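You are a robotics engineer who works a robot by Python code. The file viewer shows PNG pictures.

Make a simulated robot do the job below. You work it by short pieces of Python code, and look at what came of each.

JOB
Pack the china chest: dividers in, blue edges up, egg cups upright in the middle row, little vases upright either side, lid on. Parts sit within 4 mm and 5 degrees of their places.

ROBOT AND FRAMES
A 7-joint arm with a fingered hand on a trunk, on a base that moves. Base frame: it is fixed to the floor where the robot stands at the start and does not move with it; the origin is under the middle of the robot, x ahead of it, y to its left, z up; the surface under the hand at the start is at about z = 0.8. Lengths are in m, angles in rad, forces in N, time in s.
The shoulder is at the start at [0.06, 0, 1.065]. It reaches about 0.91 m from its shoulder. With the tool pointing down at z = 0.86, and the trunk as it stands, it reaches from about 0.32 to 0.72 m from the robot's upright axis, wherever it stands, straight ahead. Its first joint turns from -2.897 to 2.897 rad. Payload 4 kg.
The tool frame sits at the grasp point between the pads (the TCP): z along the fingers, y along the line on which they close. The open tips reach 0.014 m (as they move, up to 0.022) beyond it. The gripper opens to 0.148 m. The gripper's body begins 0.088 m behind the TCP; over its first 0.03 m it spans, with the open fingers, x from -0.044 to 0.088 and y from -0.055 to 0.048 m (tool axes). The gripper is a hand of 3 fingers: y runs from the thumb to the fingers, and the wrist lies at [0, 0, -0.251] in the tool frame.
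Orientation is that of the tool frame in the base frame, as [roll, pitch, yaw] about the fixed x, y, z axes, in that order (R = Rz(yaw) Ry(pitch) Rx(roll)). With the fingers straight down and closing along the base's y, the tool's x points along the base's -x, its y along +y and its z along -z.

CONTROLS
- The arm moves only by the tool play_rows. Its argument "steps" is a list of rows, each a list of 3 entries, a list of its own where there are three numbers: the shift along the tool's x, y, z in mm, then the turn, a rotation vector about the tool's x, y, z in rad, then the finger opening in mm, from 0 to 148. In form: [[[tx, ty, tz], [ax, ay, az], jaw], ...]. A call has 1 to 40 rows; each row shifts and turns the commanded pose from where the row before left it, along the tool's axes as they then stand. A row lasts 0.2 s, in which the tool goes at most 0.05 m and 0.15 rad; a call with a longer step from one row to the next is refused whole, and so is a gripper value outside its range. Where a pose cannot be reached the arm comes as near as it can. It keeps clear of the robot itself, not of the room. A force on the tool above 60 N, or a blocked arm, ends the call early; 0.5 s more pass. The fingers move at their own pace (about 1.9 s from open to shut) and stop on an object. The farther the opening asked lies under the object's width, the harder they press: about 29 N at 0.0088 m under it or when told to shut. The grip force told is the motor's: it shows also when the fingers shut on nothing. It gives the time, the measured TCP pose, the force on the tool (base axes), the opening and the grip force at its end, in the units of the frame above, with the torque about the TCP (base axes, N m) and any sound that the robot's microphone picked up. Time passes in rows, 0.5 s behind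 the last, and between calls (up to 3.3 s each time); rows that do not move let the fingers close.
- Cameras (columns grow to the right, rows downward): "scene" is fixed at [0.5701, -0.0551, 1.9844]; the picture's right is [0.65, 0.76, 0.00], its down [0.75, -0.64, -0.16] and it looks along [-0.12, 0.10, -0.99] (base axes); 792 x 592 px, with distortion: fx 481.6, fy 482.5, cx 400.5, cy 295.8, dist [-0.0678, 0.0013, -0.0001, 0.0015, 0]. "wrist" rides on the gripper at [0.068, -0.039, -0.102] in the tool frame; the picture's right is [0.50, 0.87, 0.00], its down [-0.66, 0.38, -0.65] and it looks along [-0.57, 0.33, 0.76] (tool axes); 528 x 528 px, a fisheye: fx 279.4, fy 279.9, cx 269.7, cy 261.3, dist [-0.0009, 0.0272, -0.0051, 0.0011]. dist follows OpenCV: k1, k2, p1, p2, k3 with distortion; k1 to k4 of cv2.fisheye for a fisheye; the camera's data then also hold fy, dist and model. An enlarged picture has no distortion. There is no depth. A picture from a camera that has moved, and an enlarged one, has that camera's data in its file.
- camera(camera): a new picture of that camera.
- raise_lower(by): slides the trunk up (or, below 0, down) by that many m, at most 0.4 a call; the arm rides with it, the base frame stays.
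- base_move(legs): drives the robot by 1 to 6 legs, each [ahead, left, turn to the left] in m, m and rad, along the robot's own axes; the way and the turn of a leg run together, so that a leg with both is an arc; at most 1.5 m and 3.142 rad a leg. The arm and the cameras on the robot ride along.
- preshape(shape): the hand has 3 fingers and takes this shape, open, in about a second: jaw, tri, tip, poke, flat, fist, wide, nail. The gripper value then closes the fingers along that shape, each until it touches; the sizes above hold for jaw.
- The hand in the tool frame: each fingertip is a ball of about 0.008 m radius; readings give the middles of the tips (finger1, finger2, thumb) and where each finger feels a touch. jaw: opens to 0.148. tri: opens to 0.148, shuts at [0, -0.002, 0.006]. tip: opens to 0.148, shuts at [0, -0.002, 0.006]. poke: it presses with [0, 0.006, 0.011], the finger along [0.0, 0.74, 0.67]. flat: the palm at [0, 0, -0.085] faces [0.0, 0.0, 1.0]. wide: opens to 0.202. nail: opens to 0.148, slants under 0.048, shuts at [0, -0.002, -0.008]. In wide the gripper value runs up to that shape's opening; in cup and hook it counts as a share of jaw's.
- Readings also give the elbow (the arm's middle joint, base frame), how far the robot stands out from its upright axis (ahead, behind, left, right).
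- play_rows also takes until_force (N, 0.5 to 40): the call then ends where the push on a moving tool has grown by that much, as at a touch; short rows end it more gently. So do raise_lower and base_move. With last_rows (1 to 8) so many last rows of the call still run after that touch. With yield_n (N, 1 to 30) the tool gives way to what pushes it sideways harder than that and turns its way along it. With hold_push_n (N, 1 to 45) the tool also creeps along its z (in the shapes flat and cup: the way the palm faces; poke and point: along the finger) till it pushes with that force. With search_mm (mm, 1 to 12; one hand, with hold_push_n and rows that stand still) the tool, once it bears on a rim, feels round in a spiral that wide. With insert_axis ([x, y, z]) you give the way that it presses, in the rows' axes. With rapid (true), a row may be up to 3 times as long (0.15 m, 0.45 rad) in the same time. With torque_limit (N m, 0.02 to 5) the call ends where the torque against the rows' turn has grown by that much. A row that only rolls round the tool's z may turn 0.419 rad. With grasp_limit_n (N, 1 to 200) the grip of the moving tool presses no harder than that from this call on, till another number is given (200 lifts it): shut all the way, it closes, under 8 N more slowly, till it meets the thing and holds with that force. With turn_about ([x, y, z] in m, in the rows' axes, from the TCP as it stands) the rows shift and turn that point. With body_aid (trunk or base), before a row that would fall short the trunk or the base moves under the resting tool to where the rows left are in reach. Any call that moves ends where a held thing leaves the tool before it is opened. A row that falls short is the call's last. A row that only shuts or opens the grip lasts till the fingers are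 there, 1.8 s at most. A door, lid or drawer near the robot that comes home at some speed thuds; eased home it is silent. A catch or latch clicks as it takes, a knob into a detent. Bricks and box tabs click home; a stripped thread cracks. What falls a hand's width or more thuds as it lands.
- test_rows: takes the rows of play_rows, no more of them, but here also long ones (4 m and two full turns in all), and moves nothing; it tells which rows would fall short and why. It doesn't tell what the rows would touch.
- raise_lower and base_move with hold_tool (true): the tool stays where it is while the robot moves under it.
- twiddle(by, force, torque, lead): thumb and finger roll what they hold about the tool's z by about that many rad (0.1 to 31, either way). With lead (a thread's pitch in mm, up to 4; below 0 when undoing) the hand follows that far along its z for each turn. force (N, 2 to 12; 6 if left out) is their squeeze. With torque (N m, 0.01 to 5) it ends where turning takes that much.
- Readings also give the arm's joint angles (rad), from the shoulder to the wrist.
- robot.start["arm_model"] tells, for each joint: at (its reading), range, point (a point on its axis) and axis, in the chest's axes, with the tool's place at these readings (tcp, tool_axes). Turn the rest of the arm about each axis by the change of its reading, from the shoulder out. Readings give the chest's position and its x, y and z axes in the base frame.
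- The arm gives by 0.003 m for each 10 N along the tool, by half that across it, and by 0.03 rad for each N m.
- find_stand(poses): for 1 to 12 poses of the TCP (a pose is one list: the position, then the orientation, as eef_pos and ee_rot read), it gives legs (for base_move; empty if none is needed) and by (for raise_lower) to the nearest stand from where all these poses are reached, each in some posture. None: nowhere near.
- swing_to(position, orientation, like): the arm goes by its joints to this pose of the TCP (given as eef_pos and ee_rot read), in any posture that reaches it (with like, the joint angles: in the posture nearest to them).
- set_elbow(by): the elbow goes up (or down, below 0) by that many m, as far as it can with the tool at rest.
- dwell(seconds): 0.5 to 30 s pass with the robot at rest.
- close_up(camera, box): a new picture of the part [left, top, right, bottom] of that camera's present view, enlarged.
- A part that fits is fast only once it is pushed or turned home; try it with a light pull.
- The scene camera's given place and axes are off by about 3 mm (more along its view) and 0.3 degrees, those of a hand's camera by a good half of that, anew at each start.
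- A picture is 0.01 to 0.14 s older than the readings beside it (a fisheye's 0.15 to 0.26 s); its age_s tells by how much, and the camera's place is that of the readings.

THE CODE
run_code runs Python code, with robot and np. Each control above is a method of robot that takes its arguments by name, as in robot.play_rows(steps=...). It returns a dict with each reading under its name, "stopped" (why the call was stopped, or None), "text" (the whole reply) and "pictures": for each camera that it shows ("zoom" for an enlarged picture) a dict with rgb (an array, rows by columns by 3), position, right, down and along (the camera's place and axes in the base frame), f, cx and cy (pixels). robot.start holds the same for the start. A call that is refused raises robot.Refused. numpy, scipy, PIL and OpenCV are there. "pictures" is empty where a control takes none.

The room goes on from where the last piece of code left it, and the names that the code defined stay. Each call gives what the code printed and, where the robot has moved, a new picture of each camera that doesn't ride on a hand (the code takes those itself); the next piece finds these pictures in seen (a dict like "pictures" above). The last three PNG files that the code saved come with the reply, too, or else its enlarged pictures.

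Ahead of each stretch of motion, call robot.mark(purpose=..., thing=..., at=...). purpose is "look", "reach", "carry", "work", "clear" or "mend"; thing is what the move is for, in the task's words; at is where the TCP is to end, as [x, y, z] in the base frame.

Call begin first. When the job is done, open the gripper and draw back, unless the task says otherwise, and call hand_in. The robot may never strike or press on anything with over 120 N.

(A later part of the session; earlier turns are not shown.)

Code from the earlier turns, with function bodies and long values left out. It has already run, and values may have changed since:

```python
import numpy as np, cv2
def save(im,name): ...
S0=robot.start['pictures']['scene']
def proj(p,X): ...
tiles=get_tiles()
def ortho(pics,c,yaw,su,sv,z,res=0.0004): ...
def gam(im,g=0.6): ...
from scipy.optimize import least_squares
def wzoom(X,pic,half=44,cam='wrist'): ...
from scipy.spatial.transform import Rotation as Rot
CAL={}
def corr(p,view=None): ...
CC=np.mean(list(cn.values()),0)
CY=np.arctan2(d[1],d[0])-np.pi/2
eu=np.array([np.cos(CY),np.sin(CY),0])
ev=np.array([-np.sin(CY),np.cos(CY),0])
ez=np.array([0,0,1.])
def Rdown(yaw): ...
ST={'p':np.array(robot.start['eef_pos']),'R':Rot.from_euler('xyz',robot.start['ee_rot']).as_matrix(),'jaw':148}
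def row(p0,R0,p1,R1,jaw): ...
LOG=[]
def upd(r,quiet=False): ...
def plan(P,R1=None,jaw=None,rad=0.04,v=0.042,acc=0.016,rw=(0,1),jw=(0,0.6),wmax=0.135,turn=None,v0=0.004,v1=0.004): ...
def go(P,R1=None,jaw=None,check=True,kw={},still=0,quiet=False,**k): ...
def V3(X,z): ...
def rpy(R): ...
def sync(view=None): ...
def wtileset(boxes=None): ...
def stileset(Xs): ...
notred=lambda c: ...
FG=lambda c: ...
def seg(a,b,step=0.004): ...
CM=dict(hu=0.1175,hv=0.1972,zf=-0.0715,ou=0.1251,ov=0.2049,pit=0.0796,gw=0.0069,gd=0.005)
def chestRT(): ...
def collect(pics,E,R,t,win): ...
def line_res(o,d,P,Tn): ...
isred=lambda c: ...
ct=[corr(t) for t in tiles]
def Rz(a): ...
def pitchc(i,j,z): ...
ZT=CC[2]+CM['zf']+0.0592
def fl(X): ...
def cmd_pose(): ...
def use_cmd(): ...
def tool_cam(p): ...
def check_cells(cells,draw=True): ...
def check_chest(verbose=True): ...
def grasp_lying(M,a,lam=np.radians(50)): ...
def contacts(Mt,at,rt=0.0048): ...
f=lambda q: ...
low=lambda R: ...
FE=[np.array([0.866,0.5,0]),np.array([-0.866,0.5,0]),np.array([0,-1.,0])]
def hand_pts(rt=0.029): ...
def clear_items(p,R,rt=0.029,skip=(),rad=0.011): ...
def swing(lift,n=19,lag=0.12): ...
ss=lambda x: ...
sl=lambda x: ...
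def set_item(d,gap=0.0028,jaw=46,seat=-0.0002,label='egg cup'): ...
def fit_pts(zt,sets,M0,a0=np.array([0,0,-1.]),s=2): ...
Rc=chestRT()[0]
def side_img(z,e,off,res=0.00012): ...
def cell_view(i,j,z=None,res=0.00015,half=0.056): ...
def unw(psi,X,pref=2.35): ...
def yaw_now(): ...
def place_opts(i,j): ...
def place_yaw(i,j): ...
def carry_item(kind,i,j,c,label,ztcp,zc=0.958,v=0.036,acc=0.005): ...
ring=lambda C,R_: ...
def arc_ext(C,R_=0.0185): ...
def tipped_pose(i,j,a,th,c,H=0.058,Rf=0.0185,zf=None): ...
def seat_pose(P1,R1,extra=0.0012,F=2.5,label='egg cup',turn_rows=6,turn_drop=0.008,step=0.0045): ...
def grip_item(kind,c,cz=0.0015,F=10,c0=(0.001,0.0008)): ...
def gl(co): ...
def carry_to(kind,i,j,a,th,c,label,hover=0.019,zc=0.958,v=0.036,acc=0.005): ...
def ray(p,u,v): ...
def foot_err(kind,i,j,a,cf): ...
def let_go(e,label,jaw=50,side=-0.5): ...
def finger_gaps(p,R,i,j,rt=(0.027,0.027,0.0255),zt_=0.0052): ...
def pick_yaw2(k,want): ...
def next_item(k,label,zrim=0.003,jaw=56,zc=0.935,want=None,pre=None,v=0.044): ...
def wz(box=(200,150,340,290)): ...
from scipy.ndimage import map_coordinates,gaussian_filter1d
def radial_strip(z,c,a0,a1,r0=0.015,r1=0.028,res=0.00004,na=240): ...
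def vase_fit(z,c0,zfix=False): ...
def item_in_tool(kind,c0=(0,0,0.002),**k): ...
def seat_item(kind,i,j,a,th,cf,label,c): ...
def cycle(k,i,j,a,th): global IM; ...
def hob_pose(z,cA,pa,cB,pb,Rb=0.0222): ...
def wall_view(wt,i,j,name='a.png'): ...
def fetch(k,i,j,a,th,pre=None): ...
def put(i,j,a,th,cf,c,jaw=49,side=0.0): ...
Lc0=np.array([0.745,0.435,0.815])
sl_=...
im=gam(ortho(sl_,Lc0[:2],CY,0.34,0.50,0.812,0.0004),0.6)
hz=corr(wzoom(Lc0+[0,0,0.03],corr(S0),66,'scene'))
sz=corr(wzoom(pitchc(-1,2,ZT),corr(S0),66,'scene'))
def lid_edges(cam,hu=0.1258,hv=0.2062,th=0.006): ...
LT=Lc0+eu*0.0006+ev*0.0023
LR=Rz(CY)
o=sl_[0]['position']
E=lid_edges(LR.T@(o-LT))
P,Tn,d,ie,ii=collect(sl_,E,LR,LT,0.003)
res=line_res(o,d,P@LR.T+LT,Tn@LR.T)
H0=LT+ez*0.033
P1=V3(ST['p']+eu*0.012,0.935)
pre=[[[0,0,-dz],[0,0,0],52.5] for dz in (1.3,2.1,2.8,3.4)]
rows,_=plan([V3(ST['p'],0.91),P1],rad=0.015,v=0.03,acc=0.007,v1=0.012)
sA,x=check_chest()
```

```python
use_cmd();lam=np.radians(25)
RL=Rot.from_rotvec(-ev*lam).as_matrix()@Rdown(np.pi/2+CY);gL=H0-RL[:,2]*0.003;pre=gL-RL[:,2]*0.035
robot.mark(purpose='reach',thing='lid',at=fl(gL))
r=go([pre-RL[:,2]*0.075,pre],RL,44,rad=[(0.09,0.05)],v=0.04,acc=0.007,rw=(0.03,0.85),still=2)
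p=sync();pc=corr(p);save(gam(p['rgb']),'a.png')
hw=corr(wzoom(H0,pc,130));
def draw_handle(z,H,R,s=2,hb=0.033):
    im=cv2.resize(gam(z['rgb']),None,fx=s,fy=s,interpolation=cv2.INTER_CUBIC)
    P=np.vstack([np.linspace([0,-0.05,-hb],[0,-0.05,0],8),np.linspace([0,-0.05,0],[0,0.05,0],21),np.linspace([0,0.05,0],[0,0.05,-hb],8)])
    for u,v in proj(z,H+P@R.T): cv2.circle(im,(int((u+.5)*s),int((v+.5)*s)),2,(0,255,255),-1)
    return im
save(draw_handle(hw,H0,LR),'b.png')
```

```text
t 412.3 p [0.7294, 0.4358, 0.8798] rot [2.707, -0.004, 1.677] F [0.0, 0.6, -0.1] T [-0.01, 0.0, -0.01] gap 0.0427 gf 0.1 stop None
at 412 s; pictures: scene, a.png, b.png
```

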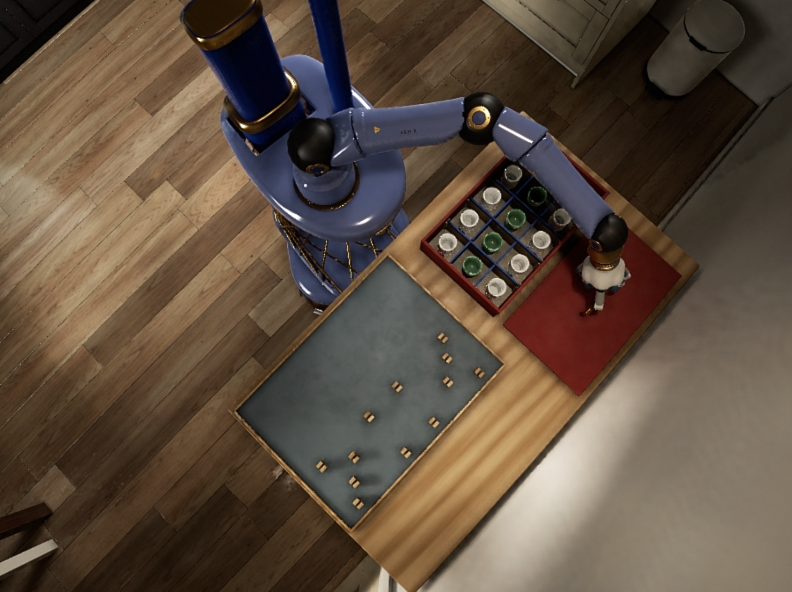

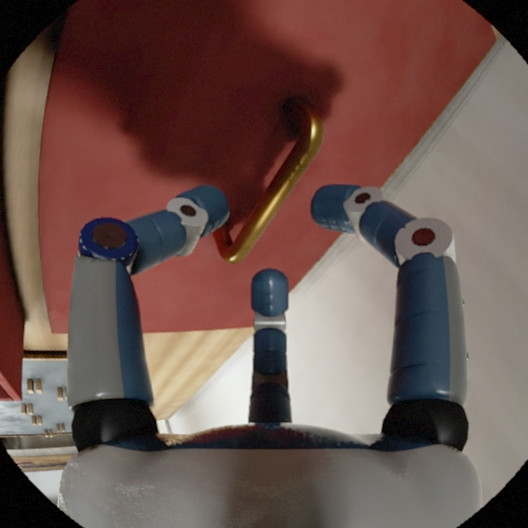

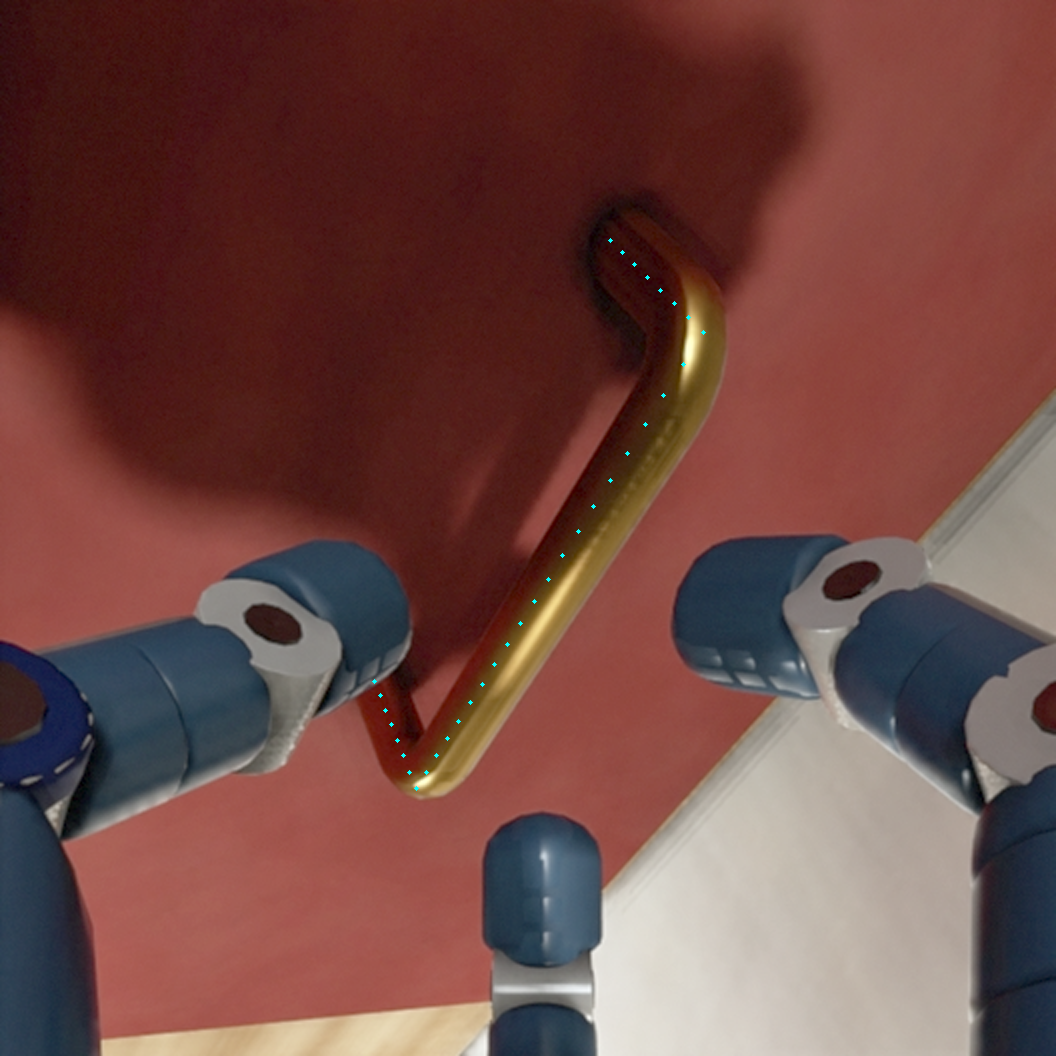

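```python
def bar_fit(hw,pts,extra=()):
    rays=[(ray(hw,(u+.5)/2-.5,(v+.5)/2-.5),s) for u,v,s in pts]
    os=sl_[0]['position']
    for yy,s in ((391.5,1),(422.5,-1)):
        X=V3(Lc0+eu*(425-yy)*0.0004,0.812);rays.append(((os,(X-os)/np.linalg.norm(X-os)),s))
    def f(x):
        C=H0+eu*x[0]*1e-3+ez*x[1]*1e-3;out=[]
        for (o,d),s in rays:
            n=np.cross(d,ev);n/=np.linalg.norm(n);n*=np.sign(n@eu);out.append(((o-C)@n*1e3-s*x[2]))
        return np.array(out)
    s=least_squares(f,[0,0,6]);print('bar du,dz,r',s.x.round(2),s.fun.round(2));return H0+eu*s.x[0]*1e-3+ez*s.x[1]*1e-3
Hb=bar_fit(hw,[(610,428,-1),(530,566,-1),(460,690,-1),(690,445,1),(600,586,1),(500,731,1)])
raw=wtileset();wl=[corr(t_) for t_ in raw]
def lid_fit(pics,t0,R0,prior=(0.003,0.003,0.003,0.005,0.005,0.005),wins=(0.006,0.002,0.001),th=0.005,verbose=True):
    o=pics[0]['position'];x=np.zeros(6);E=lid_edges(R0.T@(o-t0),th=th)
    un=lambda x:(t0+R0@x[:3],R0@Rot.from_rotvec(x[3:]).as_matrix())
    for w in wins:
        t,R=un(x);P,Tn,d,ie,ii=collect(pics,E,R,t,w)
        def f(x):
            t,R=un(x);return np.r_[line_res(o,d,P@R.T+t,Tn@R.T)/0.0004,x/np.array(prior)]
        s=least_squares(f,x,x_scale=0.001,loss='cauchy');x=s.x
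    if verbose: print('lid',(x*1e3).round(2),'n',np.bincount(ie,minlength=4),'med',(np.median(abs(s.fun[:-6]))*0.4).round(2),'sd',(np.sqrt(np.diag(np.linalg.inv(s.jac.T@s.jac)))*1e3).round(2))
    return un(x)
lid_fit(sl_,LT,LR,prior=(0.003,0.003,0.0001,0.0005,0.0005,0.01))
tw,Rw_=lid_fit(wl,LT,LR)
im=gam(ortho(wl,Lc0[:2],CY,0.34,0.50,0.812,0.0004),0.6).copy();cv2.rectangle(im,(104,110),(1134,737),(255,255,0),1);save(im,'a.png')
print('bar in tool',ST['R'].T@(Hb-ST['p'])*1e3,cmd_pose()[0]-ST['p'])
```

```text
bar du,dz,r [-0.85  4.29  5.67] [-0.57 -0.04  0.83 -0.4   0.25 -0.06  0.21 -0.22]
lid [-0.49 -1.47  2.79  2.22  0.06 -0.17] n [47 27 47 27] med 0.01 sd [0.09 0.14 0.4  1.11 0.5  0.4 ]
lid [ 0.39 -0.35  1.72  3.02 -1.09  0.01] n [28 18 31  7] med 0.09 sd [0.16 0.42 0.17 1.32 1.91 1.04]
bar in tool [ 0.24536006 -0.01263412 34.60246641] [-0.00060796  0.0004406  -0.00135275]
at 412 s; pictures: scene, a.png
```

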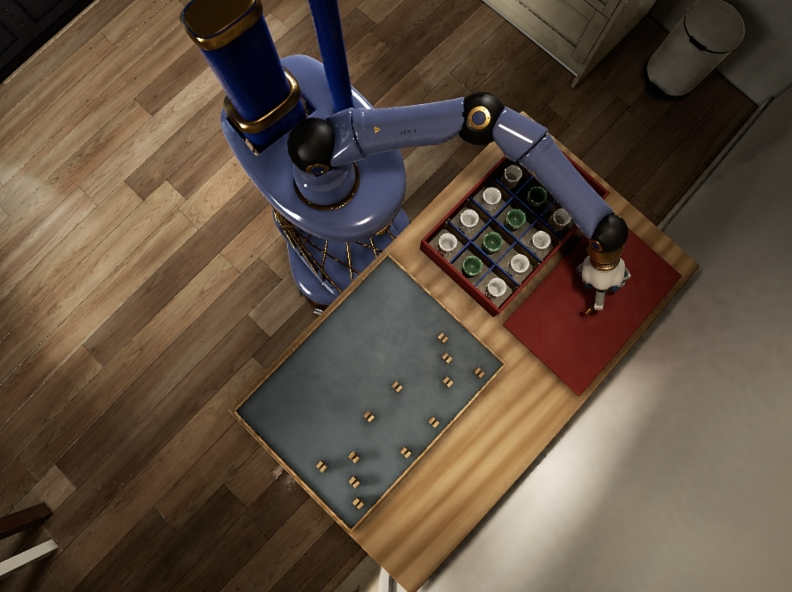

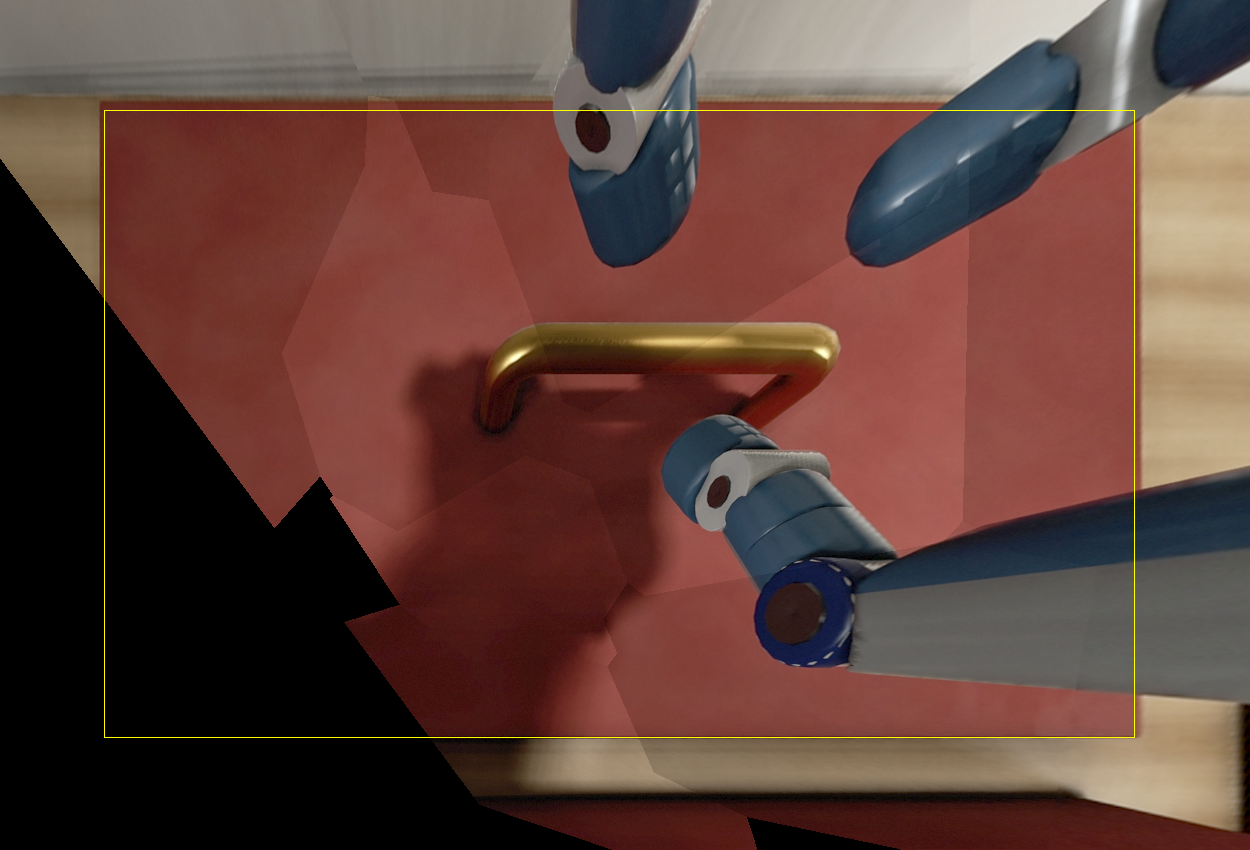

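```python
LT=LT+ez*0.0025-eu*0.0004-ev*0.0006;HB=Hb-LT;print(LT,Rc.T@HB*1e3)
use_cmd();gL=ST['p']+ST['R'][:,2]*0.0313
robot.mark(purpose='reach',thing='lid',at=fl(gL))
r=go([gL],None,36,v=0.012,acc=0.004,jw=(0,1),still=2)
p=sync();zt=wz((190,140,350,300))
def tool_lid(raw=None,guess=None):
    raw=raw or wtileset();pics=[tool_cam(t_) for t_ in raw];t0,R0=guess or (ST['R'].T@(LT-ST['p']),ST['R'].T@LR)
    return lid_fit(pics,t0,R0,prior=(0.004,0.004,0.004,0.01,0.01,0.01))
tl,Rl=tool_lid();bt=tl+Rl@(LR.T@HB);print('lid in tool',tl*1e3,'bar',bt*1e3,'by arm',ST['R'].T@(Hb-ST['p'])*1e3)
im=draw_handle(zt,bt,Rl,hb=0.035)
for u,v in proj(zt,np.array(r['fingertips'])): cv2.circle(im,(int(2*u),int(2*v)),4,(255,0,0),-1)
save(im,'b.png')
```

```text
[0.74501935 0.43671161 0.8145    ] [-0.45498763  0.6        34.79015992]
t 414.0 p [0.7426, 0.4375, 0.8521] rot [2.707, -0.004, 1.677] F [0.1, -0.2, -0.1] T [0.0, -0.02, -0.01] gap 0.0369 gf 0.1 stop None
lid [-1.11  0.48 -2.41 -2.08  1.19 -0.2 ] n [27 17 35  5] med 0.05 sd [0.2  0.42 0.14 0.84 1.81 1.06]
lid in tool [  0.01542689 -13.50236674  35.69063851] bar [0.79543086 0.72808631 3.944646  ] by arm [0.24736803 2.70605701 2.20678039]
at 414 s; pictures: scene, b.png
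```

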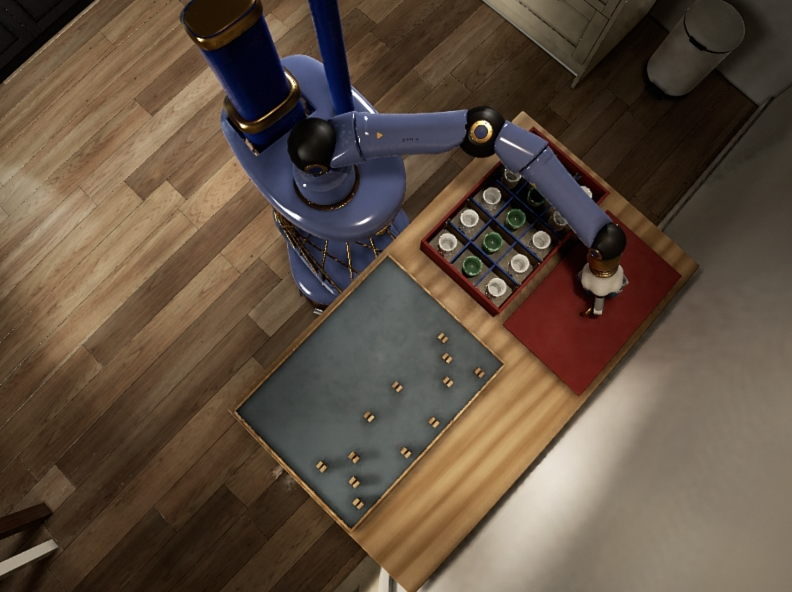

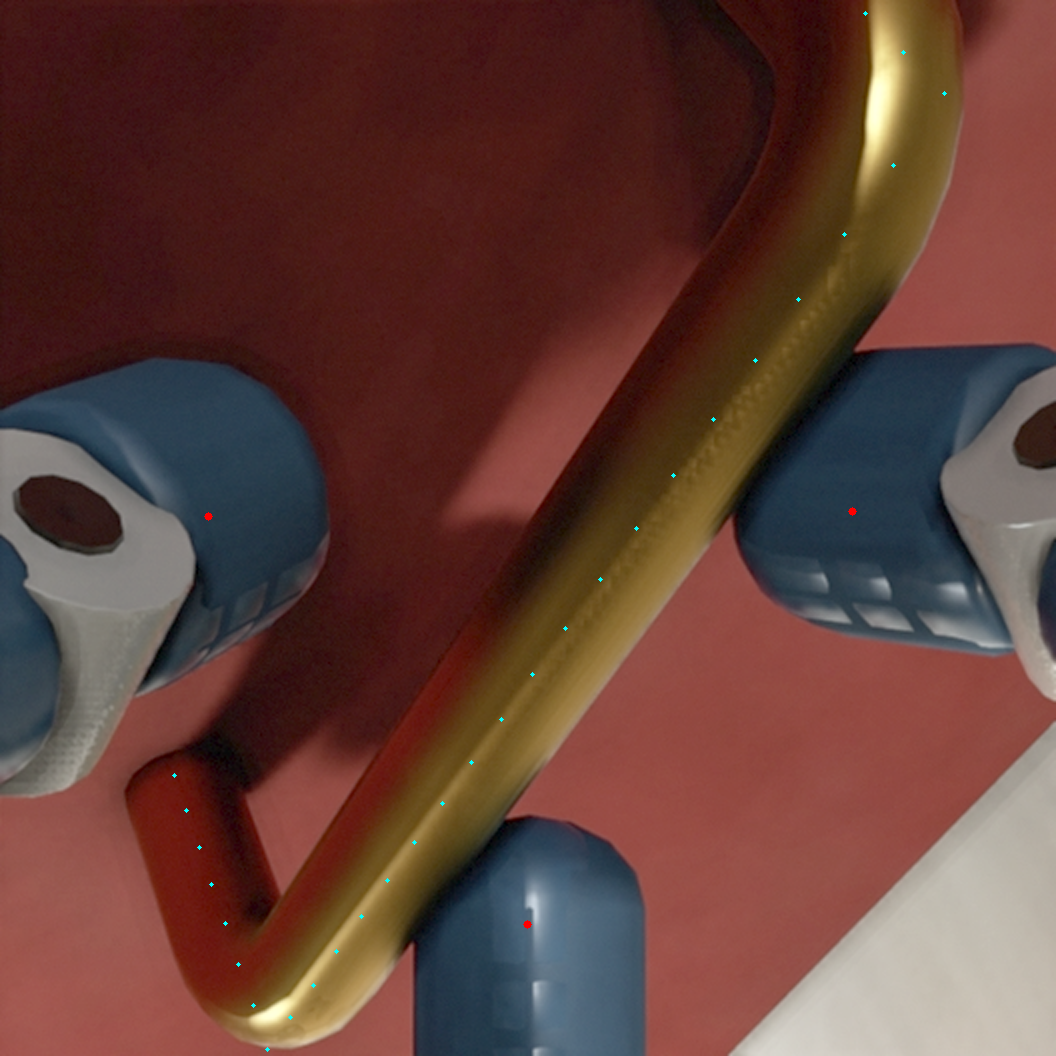

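```python
robot.mark(purpose='reach',thing='lid',at=fl(ST['p']+ST['R']@np.array([0,0.0035,0.0008])))
rows=[[[0,3.5,0.8],[0,0,0],30],[[0,0,0],[0,0,0],0],[[0,0,0],[0,0,0],0]]
r=upd(robot.play_rows(steps=rows,grasp_limit_n=200));ST['jaw']=0;print(r['fingertips'])
p=sync();zt=wz((190,140,350,300))
tl,Rl=tool_lid(guess=(tl-[0,0.0035,0.0008],Rl));bt=tl+Rl@(LR.T@HB);print('lid in tool',tl*1e3,'bar',bt*1e3)
im=draw_handle(zt,bt,Rl,hb=0.035)
for u,v in proj(zt,np.array(r['fingertips'])): cv2.circle(im,(int(2*u),int(2*v)),4,(255,0,0),-1)
save(im,'b.png')
```

```text
t 415.3 p [0.7445, 0.438, 0.8534] rot [2.705, -0.003, 1.676] F [0.6, -0.6, 2.6] T [-0.02, -0.05, 0.02] gap 0.0231 gf 14.1 stop None
    touch: [-, -, [-0.0001, -0.0083, 0.0053]]
[[0.0048, 0.007, 0.0007], [-0.0057, 0.0072, 0.001], [-0.0003, -0.0137, 0.0031]]
lid [-0.39  0.07 -0.31  0.76  1.53  0.27] n [27 17 32  4] med 0.07 sd [0.21 0.48 0.14 0.91 1.79 1.07]
lid in tool [  0.08538056 -17.48709625  35.01064831] bar [ 0.83881777 -3.2080143   3.28585687]
at 415 s; pictures: scene, b.png
```

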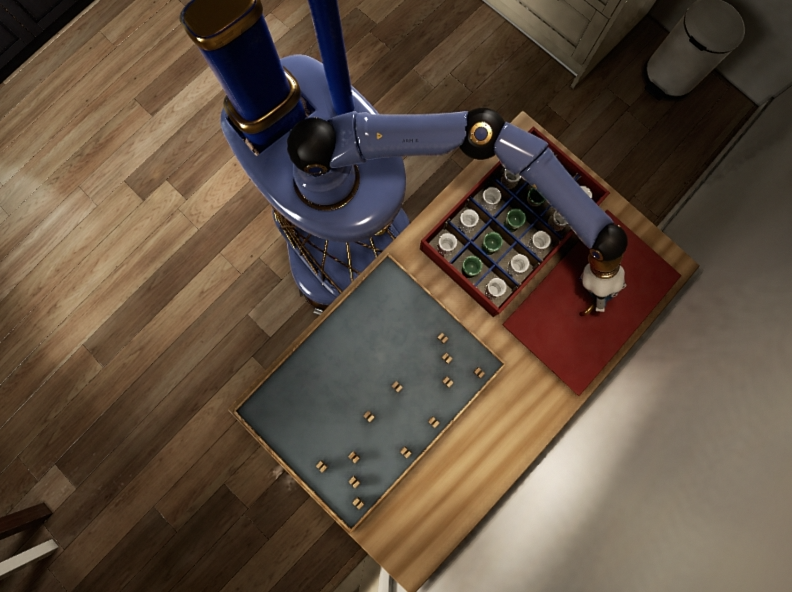

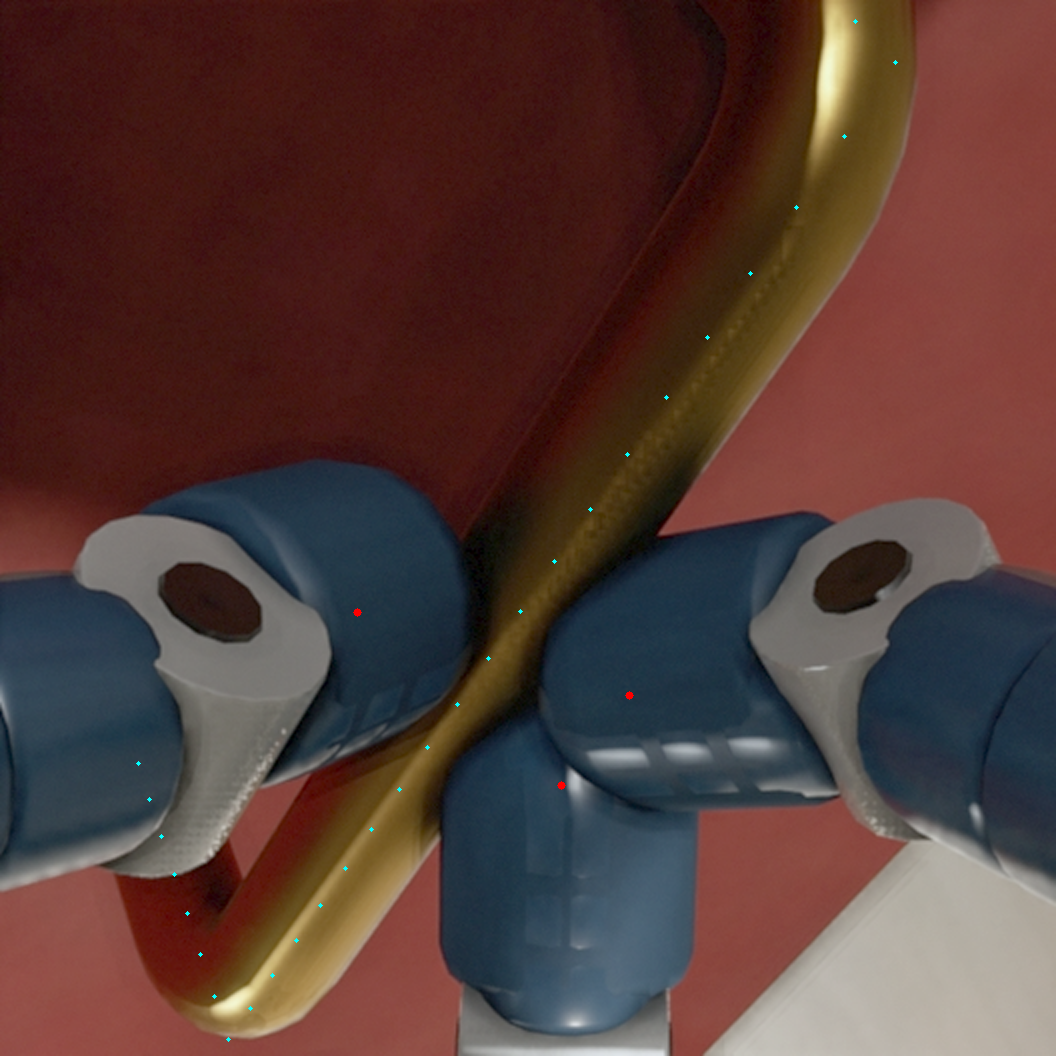

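```python
for r_ in LOG:
    if r_['gripper_force']>18 and r_['time_s']<110: print(r_['time_s'],r_['contact_force'],r_['finger_gap'],r_['gripper_force'],r_['fingertips'],r_.get('touch'))
zl=wz((50,140,250,340));zr=wz((270,140,470,340))
save(np.hstack([side_img(zl,FE[2],0.008),side_img(zr,FE[0],0.008)]),'a.png');save(gam(ST['pic']['rgb']),'b.png')
```

```text
7.7 [-0.2, 0.4, 1.0] 0.0036 28.8 [[0.0058, 0.005, 0.005], [-0.0052, 0.0047, 0.0053], [0.0001, -0.0092, 0.0044]] [[0.0033, 0.0021, 0.0057], [-0.0026, 0.0023, 0.0057], [0.0001, -0.0051, 0.0059]]
12.5 [-0.2, 0.3, -0.8] 0.0035 29.2 [[0.0049, 0.0051, 0.0048], [-0.0052, 0.0047, 0.0053], [0.0001, -0.0092, 0.0044]] [None, None, [0.0002, -0.0042, 0.0043]]
13.3 [-0.6, 0.3, -0.8] 0.0035 28.9 [[0.0049, 0.0051, 0.0048], [-0.0052, 0.0047, 0.0053], [0.0001, -0.0092, 0.0044]] [None, None, [-0.0002, -0.0041, 0.0052]]
17.3 [0.6, -0.7, 1.3] 0.0035 29.3 [[0.0049, 0.0051, 0.0048], [-0.0052, 0.005, 0.0034], [0.0001, -0.0092, 0.0044]] [None, None, [0.0003, -0.0042, 0.0048]]
24.9 [-0.2, 0.0, -0.4] 0.0028 29.4 [[0.0067, 0.005, 0.0061], [-0.005, 0.0046, 0.0061], [0.0005, -0.0099, 0.0062]] [[0.0043, 0.0006, 0.0055], [-0.003, 0.0013, 0.006], [-0.0005, -0.0047, 0.0062]]
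29.5 [0.1, -0.3, 0.0] 0.0033 29.1 [[0.0049, 0.0057, 0.0034], [-0.0032, 0.0055, 0.0048], [0.0005, -0.0093, 0.0052]] [None, None, [0.0002, -0.0036, 0.0052]]
30.5 [1.6, -0.5, -0.4] 0.0033 28.6 [[0.0049, 0.0057, 0.0034], [-0.0032, 0.0055, 0.0048], [0.0005, -0.0093, 0.0052]] [None, None, [0.0001, -0.0043, 0.0048]]
34.5 [-1.2, -0.7, -0.7] 0.0036 28.8 [[0.0049, 0.0057, 0.0034], [-0.0032, 0.0055, 0.0048], [0.0005, -0.0093, 0.0052]] [None, None, [0.0002, -0.0042, 0.0055]]
43.1 [-0.4, 0.8, -0.2] 0.0053 28.9 [[0.0045, 0.0042, 0.0042], [-0.0045, 0.0036, 0.0047], [-0.0002, -0.0095, 0.0056]] [None, None, [0.0004, -0.0047, 0.0053]]
48.0 [0.3, 0.3, -0.6] 0.0052 29.2 [[0.0045, 0.0042, 0.0042], [-0.0033, 0.0034, 0.0047], [-0.0002, -0.0095, 0.0056]] [None, None, [-0.0005, -0.0049, 0.0046]]
48.7 [0.5, -0.1, 0.2] 0.0052 29.0 [[0.0045, 0.0042, 0.0042], [-0.0033, 0.0034, 0.0047], [-0.0002, -0.0095, 0.0056]] [None, None, [-0.0001, -0.0051, 0.0056]]
52.6 [-0.6, 0.0, 1.6] 0.0055 29.0 [[0.0045, 0.0042, 0.0042], [-0.0033, 0.0034, 0.0047], [0.0005, -0.0091, 0.0052]] [None, None, [0.0002, -0.0052, 0.0052]]
60.4 [0.1, 0.1, -0.6] 0.0042 29.0 [[0.0051, 0.0049, 0.0062], [-0.0066, 0.0049, 0.0049], [0.0005, -0.01, 0.0061]] [[0.0032, 0.0007, 0.006], [-0.004, 0.0023, 0.0053], [-0.0003, -0.0049, 0.0054]]
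65.7 [-0.5, -0.1, -0.3] 0.0034 28.8 [[0.0041, 0.0052, 0.0052], [-0.0062, 0.0049, 0.0038], [-0.0002, -0.0087, 0.0046]] [None, None, [0.0004, -0.0041, 0.0044]]
69.8 [0.5, -1.2, 2.0] 0.0038 28.6 [[0.0041, 0.0052, 0.0052], [-0.0048, 0.0047, 0.0041], [-0.0002, -0.0087, 0.0046]] [None, None, [-0.0004, -0.0037, 0.0055]]
77.4 [0.8, 0.7, 0.1] 0.0037 29.3 [[0.0051, 0.0041, 0.006], [-0.0073, 0.0037, 0.0054], [-0.0001, -0.0113, 0.0058]] [[0.0027, 0.0011, 0.006], None, [-0.0003, -0.0062, 0.0062]]
82.2 [-0.3, -0.7, -0.1] 0.0045 29.3 [[0.0041, 0.0036, 0.0051], [-0.0042, 0.004, 0.0043], [-0.0007, -0.0094, 0.0049]] [None, None, [0.0005, -0.0048, 0.0045]]
86.0 [-0.5, -0.3, 1.6] 0.0047 29.4 [[0.0041, 0.0036, 0.0051], [-0.0042, 0.004, 0.0043], [-0.0007, -0.0094, 0.0049]] [None, None, [0.0003, -0.0044, 0.0048]]
93.9 [-0.3, -0.1, 0.5] 0.0039 28.7 [[0.006, 0.0054, 0.0058], [-0.0067, 0.0053, 0.0035], [-0.0011, -0.0098, 0.0065]] [[0.0036, 0.001, 0.005], [-0.0044, 0.0, 0.0047], [-0.0006, -0.0042, 0.0061]]
95.7 [0.2, -1.0, -0.9] 0.0028 29.3 [[0.0049, 0.0047, 0.0051], [-0.005, 0.0058, 0.0041], [0.0, -0.0089, 0.0049]] [None, None, [0.0003, -0.0038, 0.0053]]
97.5 [-0.1, -0.4, 0.7] 0.0028 29.2 [[0.0049, 0.0047, 0.0051], [-0.005, 0.0058, 0.0041], [0.0, -0.0089, 0.0049]] [None, None, [-0.0001, -0.0036, 0.0041]]
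101.3 [0.7, 0.3, -0.4] 0.0028 29.6 [[0.0049, 0.0047, 0.0051], [-0.005, 0.0058, 0.0041], [0.0, -0.0089, 0.0049]] [None, None, [-0.0002, -0.0035, 0.0051]]
105.5 [-0.8, 0.4, 1.0] 0.003 29.3 [[0.0049, 0.0047, 0.0051], [-0.005, 0.0058, 0.0041], [0.0003, -0.0075, 0.0043]] [None, None, [-0.0001, -0.0043, 0.0051]]
at 415 s; pictures: a.png, b.png
```

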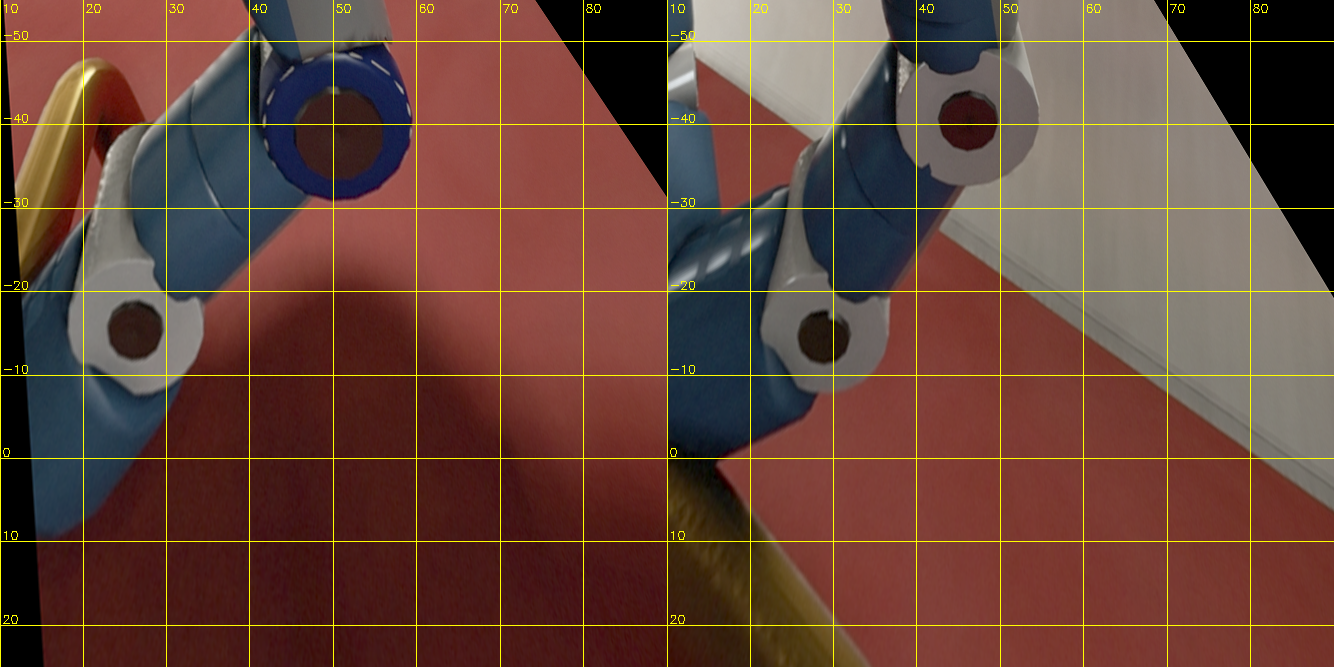

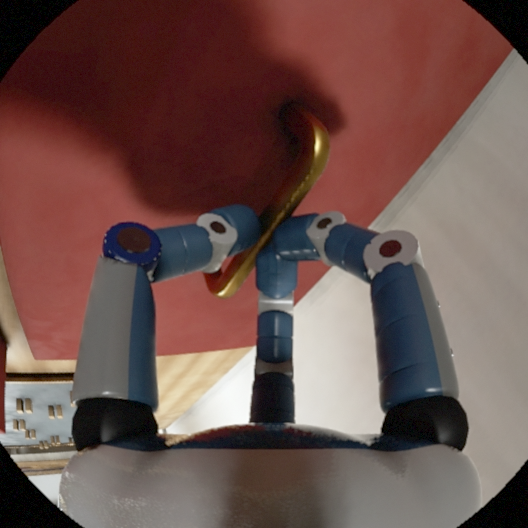

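```python
robot.mark(purpose='mend',thing='lid',at=fl(ST['p']+ST['R']@np.array([0,0.003,0.0035])))
rows=[[[0,0,0],[0,0,0],37],[[0,2.0,2.2],[0,0,0],37],[[0,1.0,1.3],[0,0,0],37],[[0,0,0],[0,0,0],37],[[0,0,0],[0,0,0],0],[[0,0,0],[0,0,0],0]]
r=upd(robot.play_rows(steps=rows));ST['jaw']=0;print(r['fingertips'])
p=sync();zt=wz((190,140,350,300))
tl,Rl=tool_lid(guess=(tl-[0,0.003,0.004],Rl));bt=tl+Rl@(LR.T@HB);print('lid in tool',tl*1e3,'bar',bt*1e3)
im=draw_handle(zt,bt,Rl,hb=0.035)
for u,v in proj(zt,np.array(r['fingertips'])): cv2.circle(im,(int(2*u),int(2*v)),4,(255,0,0),-1)
save(im,'b.png')
```

```text
t 419.2 p [0.7504, 0.4385, 0.8496] rot [2.705, -0.003, 1.676] F [-0.8, -0.6, -0.7] T [0.02, -0.01, -0.02] gap 0.0115 gf 29.3 stop None
    touch: [-, -, [-0.0004, -0.0131, 0.0028]]
[[0.0051, 0.0026, 0.0031], [-0.0039, 0.0011, 0.004], [-0.0007, -0.0173, 0.006]]
lid [ -1.6   -0.12   3.15  -0.36 -18.02   7.37] n [21 17 34  3] med 0.05 sd [0.24 0.49 0.12 0.93 1.68 1.18]
lid in tool [ -0.01962268 -20.60584961  27.48362704] bar [ 0.73991667 -6.90503476 -4.49500667]
at 419 s; pictures: scene, b.png
```

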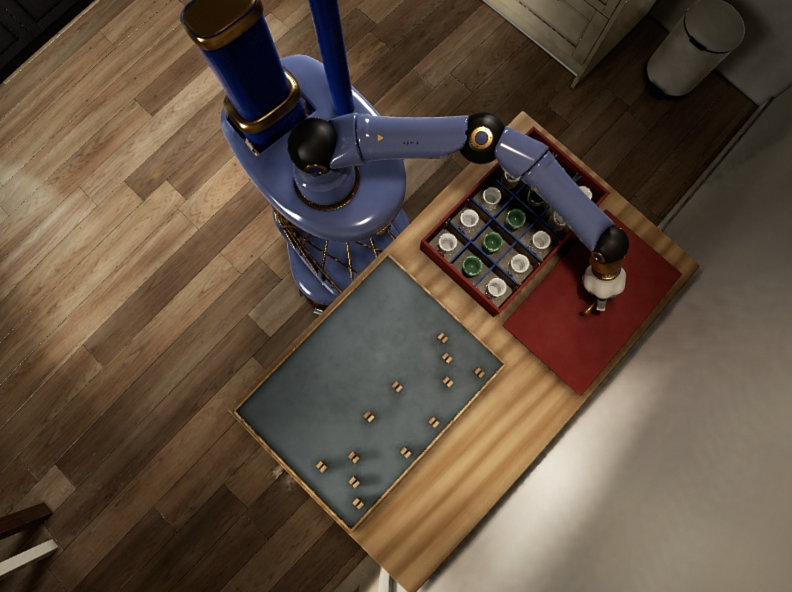

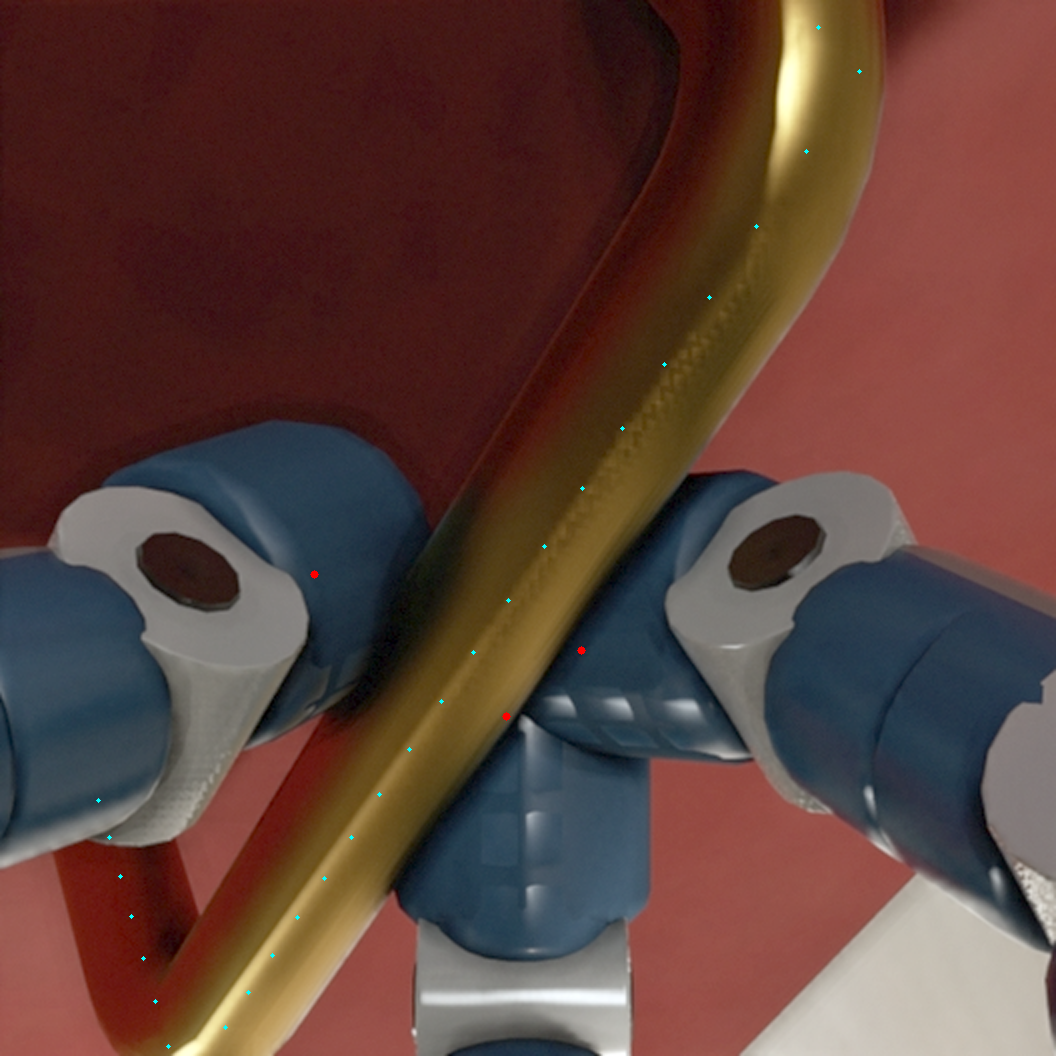

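```python
use_cmd();p0,R0=ST['p'].copy(),ST['R'].copy()
def tool_for(tL,RLd,tl,Rl):
    R=RLd@Rl.T;return tL-R@tl,R
CR,Ct=chestRT()
P1,R1=tool_for(V3(CC,0.9055),LR,tl,Rl);print(P1,rpy(R1),Rot.from_matrix(R0.T@R1).as_rotvec())
zc=p0[2]+0.103
robot.mark(purpose='carry',thing='lid',at=fl(P1))
r=go([V3(p0,zc),V3(P1+eu*0.03,zc),P1],R1,rad=[(0.02,0.025),(0.03,0.015)],v=0.03,acc=0.004,rw=(0.15,0.8),still=3,v0=0.003,v1=0.003);print(r['fingertips'],r['mean force'])
p=sync();save(gam(p['rgb']),'a.png')
tl,Rl=tool_lid(guess=(tl,Rl));bt=tl+Rl@(LR.T@HB);print('lid in tool',tl*1e3,'bar',bt*1e3)
print('lid by arm',CR.T@(ST['p']+ST['R']@tl-Ct)*1e3,Rot.from_matrix(CR.T@ST['R']@Rl).as_rotvec()*1e3)
```

```text
[0.47417793 0.40808816 0.93898172] [-0.418  -0.0047  1.6679] [0.01828589 0.00092139 0.00942614]
t 424.3 p [0.4738, 0.4078, 0.9382] rot [2.726, -0.006, 1.672] F [0.5, 0.3, -4.4] T [-0.01, -0.02, -0.01] gap 0.0113 gf 29.0 stop None
    touch: [-, -, [0.0003, -0.0121, -0.0002]]
[[0.0051, 0.0026, 0.0031], [-0.0052, 0.002, 0.0043], [-0.0001, -0.0152, 0.0043]] [0.06, -0.23, -4.53]
lid [-0.32 -0.15  2.02  2.98 -5.87 -4.94] n [18 15 33  3] med 0.02 sd [0.27 0.54 0.13 1.   1.88 1.39]
lid in tool [ -0.1582212  -20.07617518  25.50336943] bar [ 0.49859439 -6.55917245 -6.55566161]
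lid by arm [-0.09519789 -0.76731367 26.70528172] [ 4.34601044 -3.36646656 -3.12606783]
at 424 s; pictures: scene, a.png
```

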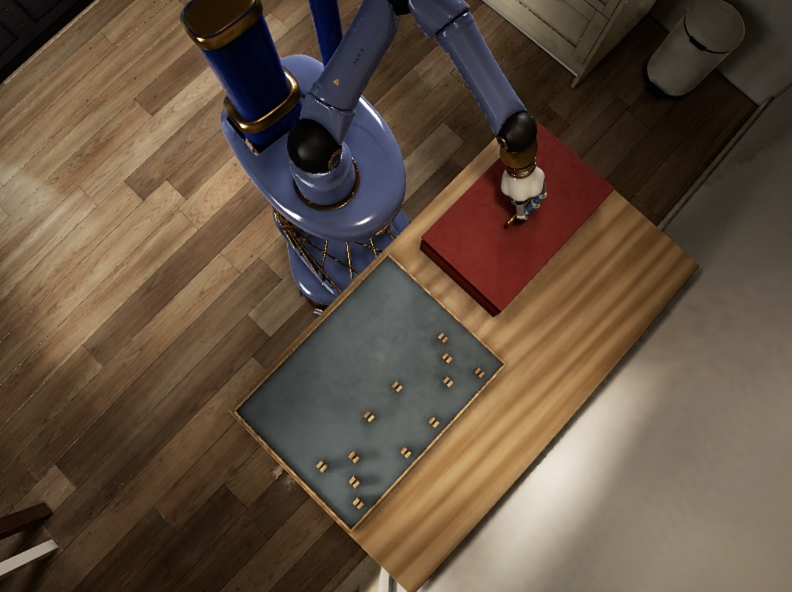

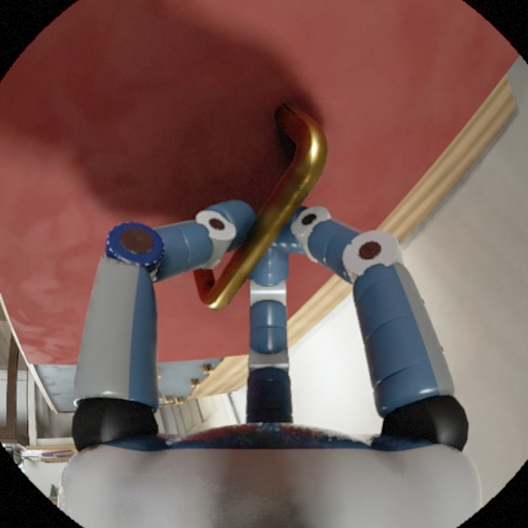

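```python
def lid_scene(z,name='a.png'):
    sA=stileset([V3(CC+eu*a+ev*b,z) for a in (-0.075,0.075) for b in (-0.16,0,0.16)]+[V3(CC+eu*a+ev*b,z) for a in (-0.12,0.12) for b in (-0.2,0.2)])
    im=gam(ortho(sA,CC[:2],CY,0.30,0.48,z,0.0004),0.55).copy();H_,W_=im.shape[:2]
    for a in (-1,1):
        for b in (-1,1):
            x,y=W_/2-b*CM['ov']/0.0004,H_/2-a*CM['ou']/0.0004
            cv2.line(im,(int(round(x)),int(round(y-25*a))),(int(round(x)),int(round(y-8*a))),(255,255,0),1);cv2.line(im,(int(round(x-25*b)),int(round(y))),(int(round(x-8*b)),int(round(y))),(255,255,0),1)
    save(im,name)
    cr=[cv2.resize(im[int(H_/2-a*315-45):int(H_/2-a*315+45),int(W_/2-b*516-60):int(W_/2-b*516+60)],None,fx=5,fy=5,interpolation=cv2.INTER_CUBIC) for a in (1,-1) for b in (1,-1)]
    save(np.vstack([np.hstack(cr[:2]),np.hstack(cr[2:])]),'b.png')
    # edges of the top face, by brightness/colour steps
    I=np.log(ortho(sA,CC[:2],CY,0.30,0.48,z,0.0002).astype(float)+10);G=I[...,1]-I[...,0];H2,W2=G.shape;out={}
    def edge(prof,c0,w=22):
        g=np.abs(gaussian_filter1d(prof,1.5,order=1));k=int(c0-w)+g[int(c0-w):int(c0+w)].argmax();return k+0.5*(g[k-1]-g[k+1])/(g[k-1]-2*g[k]+g[k+1])
    for a in (1,-1): out['u%+d'%a]=[round((H2/2-edge(G[:,int(W2/2-v/0.0002)-40:int(W2/2-v/0.0002)+40].mean(1),H2/2-a*630))*0.2-a*126.2,2) for v in (0.17,0.08,0,-0.08,-0.17)]
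    out['v+1']=[round((W2/2-edge(G[int(H2/2-u/0.0002)-40:int(H2/2-u/0.0002)+40].mean(0),W2/2-1033))*0.2-206.6,2) for u in (0.1,0.05,0,-0.05,-0.1)]
    out['v-1']=[round((W2/2-edge(I[int(H2/2-u/0.0002)-40:int(H2/2-u/0.0002)+40,:,0].mean(0),W2/2+1033,14))*0.2+206.6,2) for u in (0.1,0.05,0,-0.05,-0.1)]
    for k,v in out.items(): print(k,[float(x) for x in v])
    return sA
sA=lid_scene(0.9075)
I_=None
```

```text
u+1 [-0.61, -0.88, -1.13, -1.39, -1.73]
u-1 [-1.71, -2.84, -0.93, -1.04, -1.17]
v+1 [-0.04, -0.32, -0.24, -0.04, 1.22]
v-1 [-1.43, -1.25, -1.04, -0.9, -0.59]
at 424 s; pictures: a.png, b.png
```

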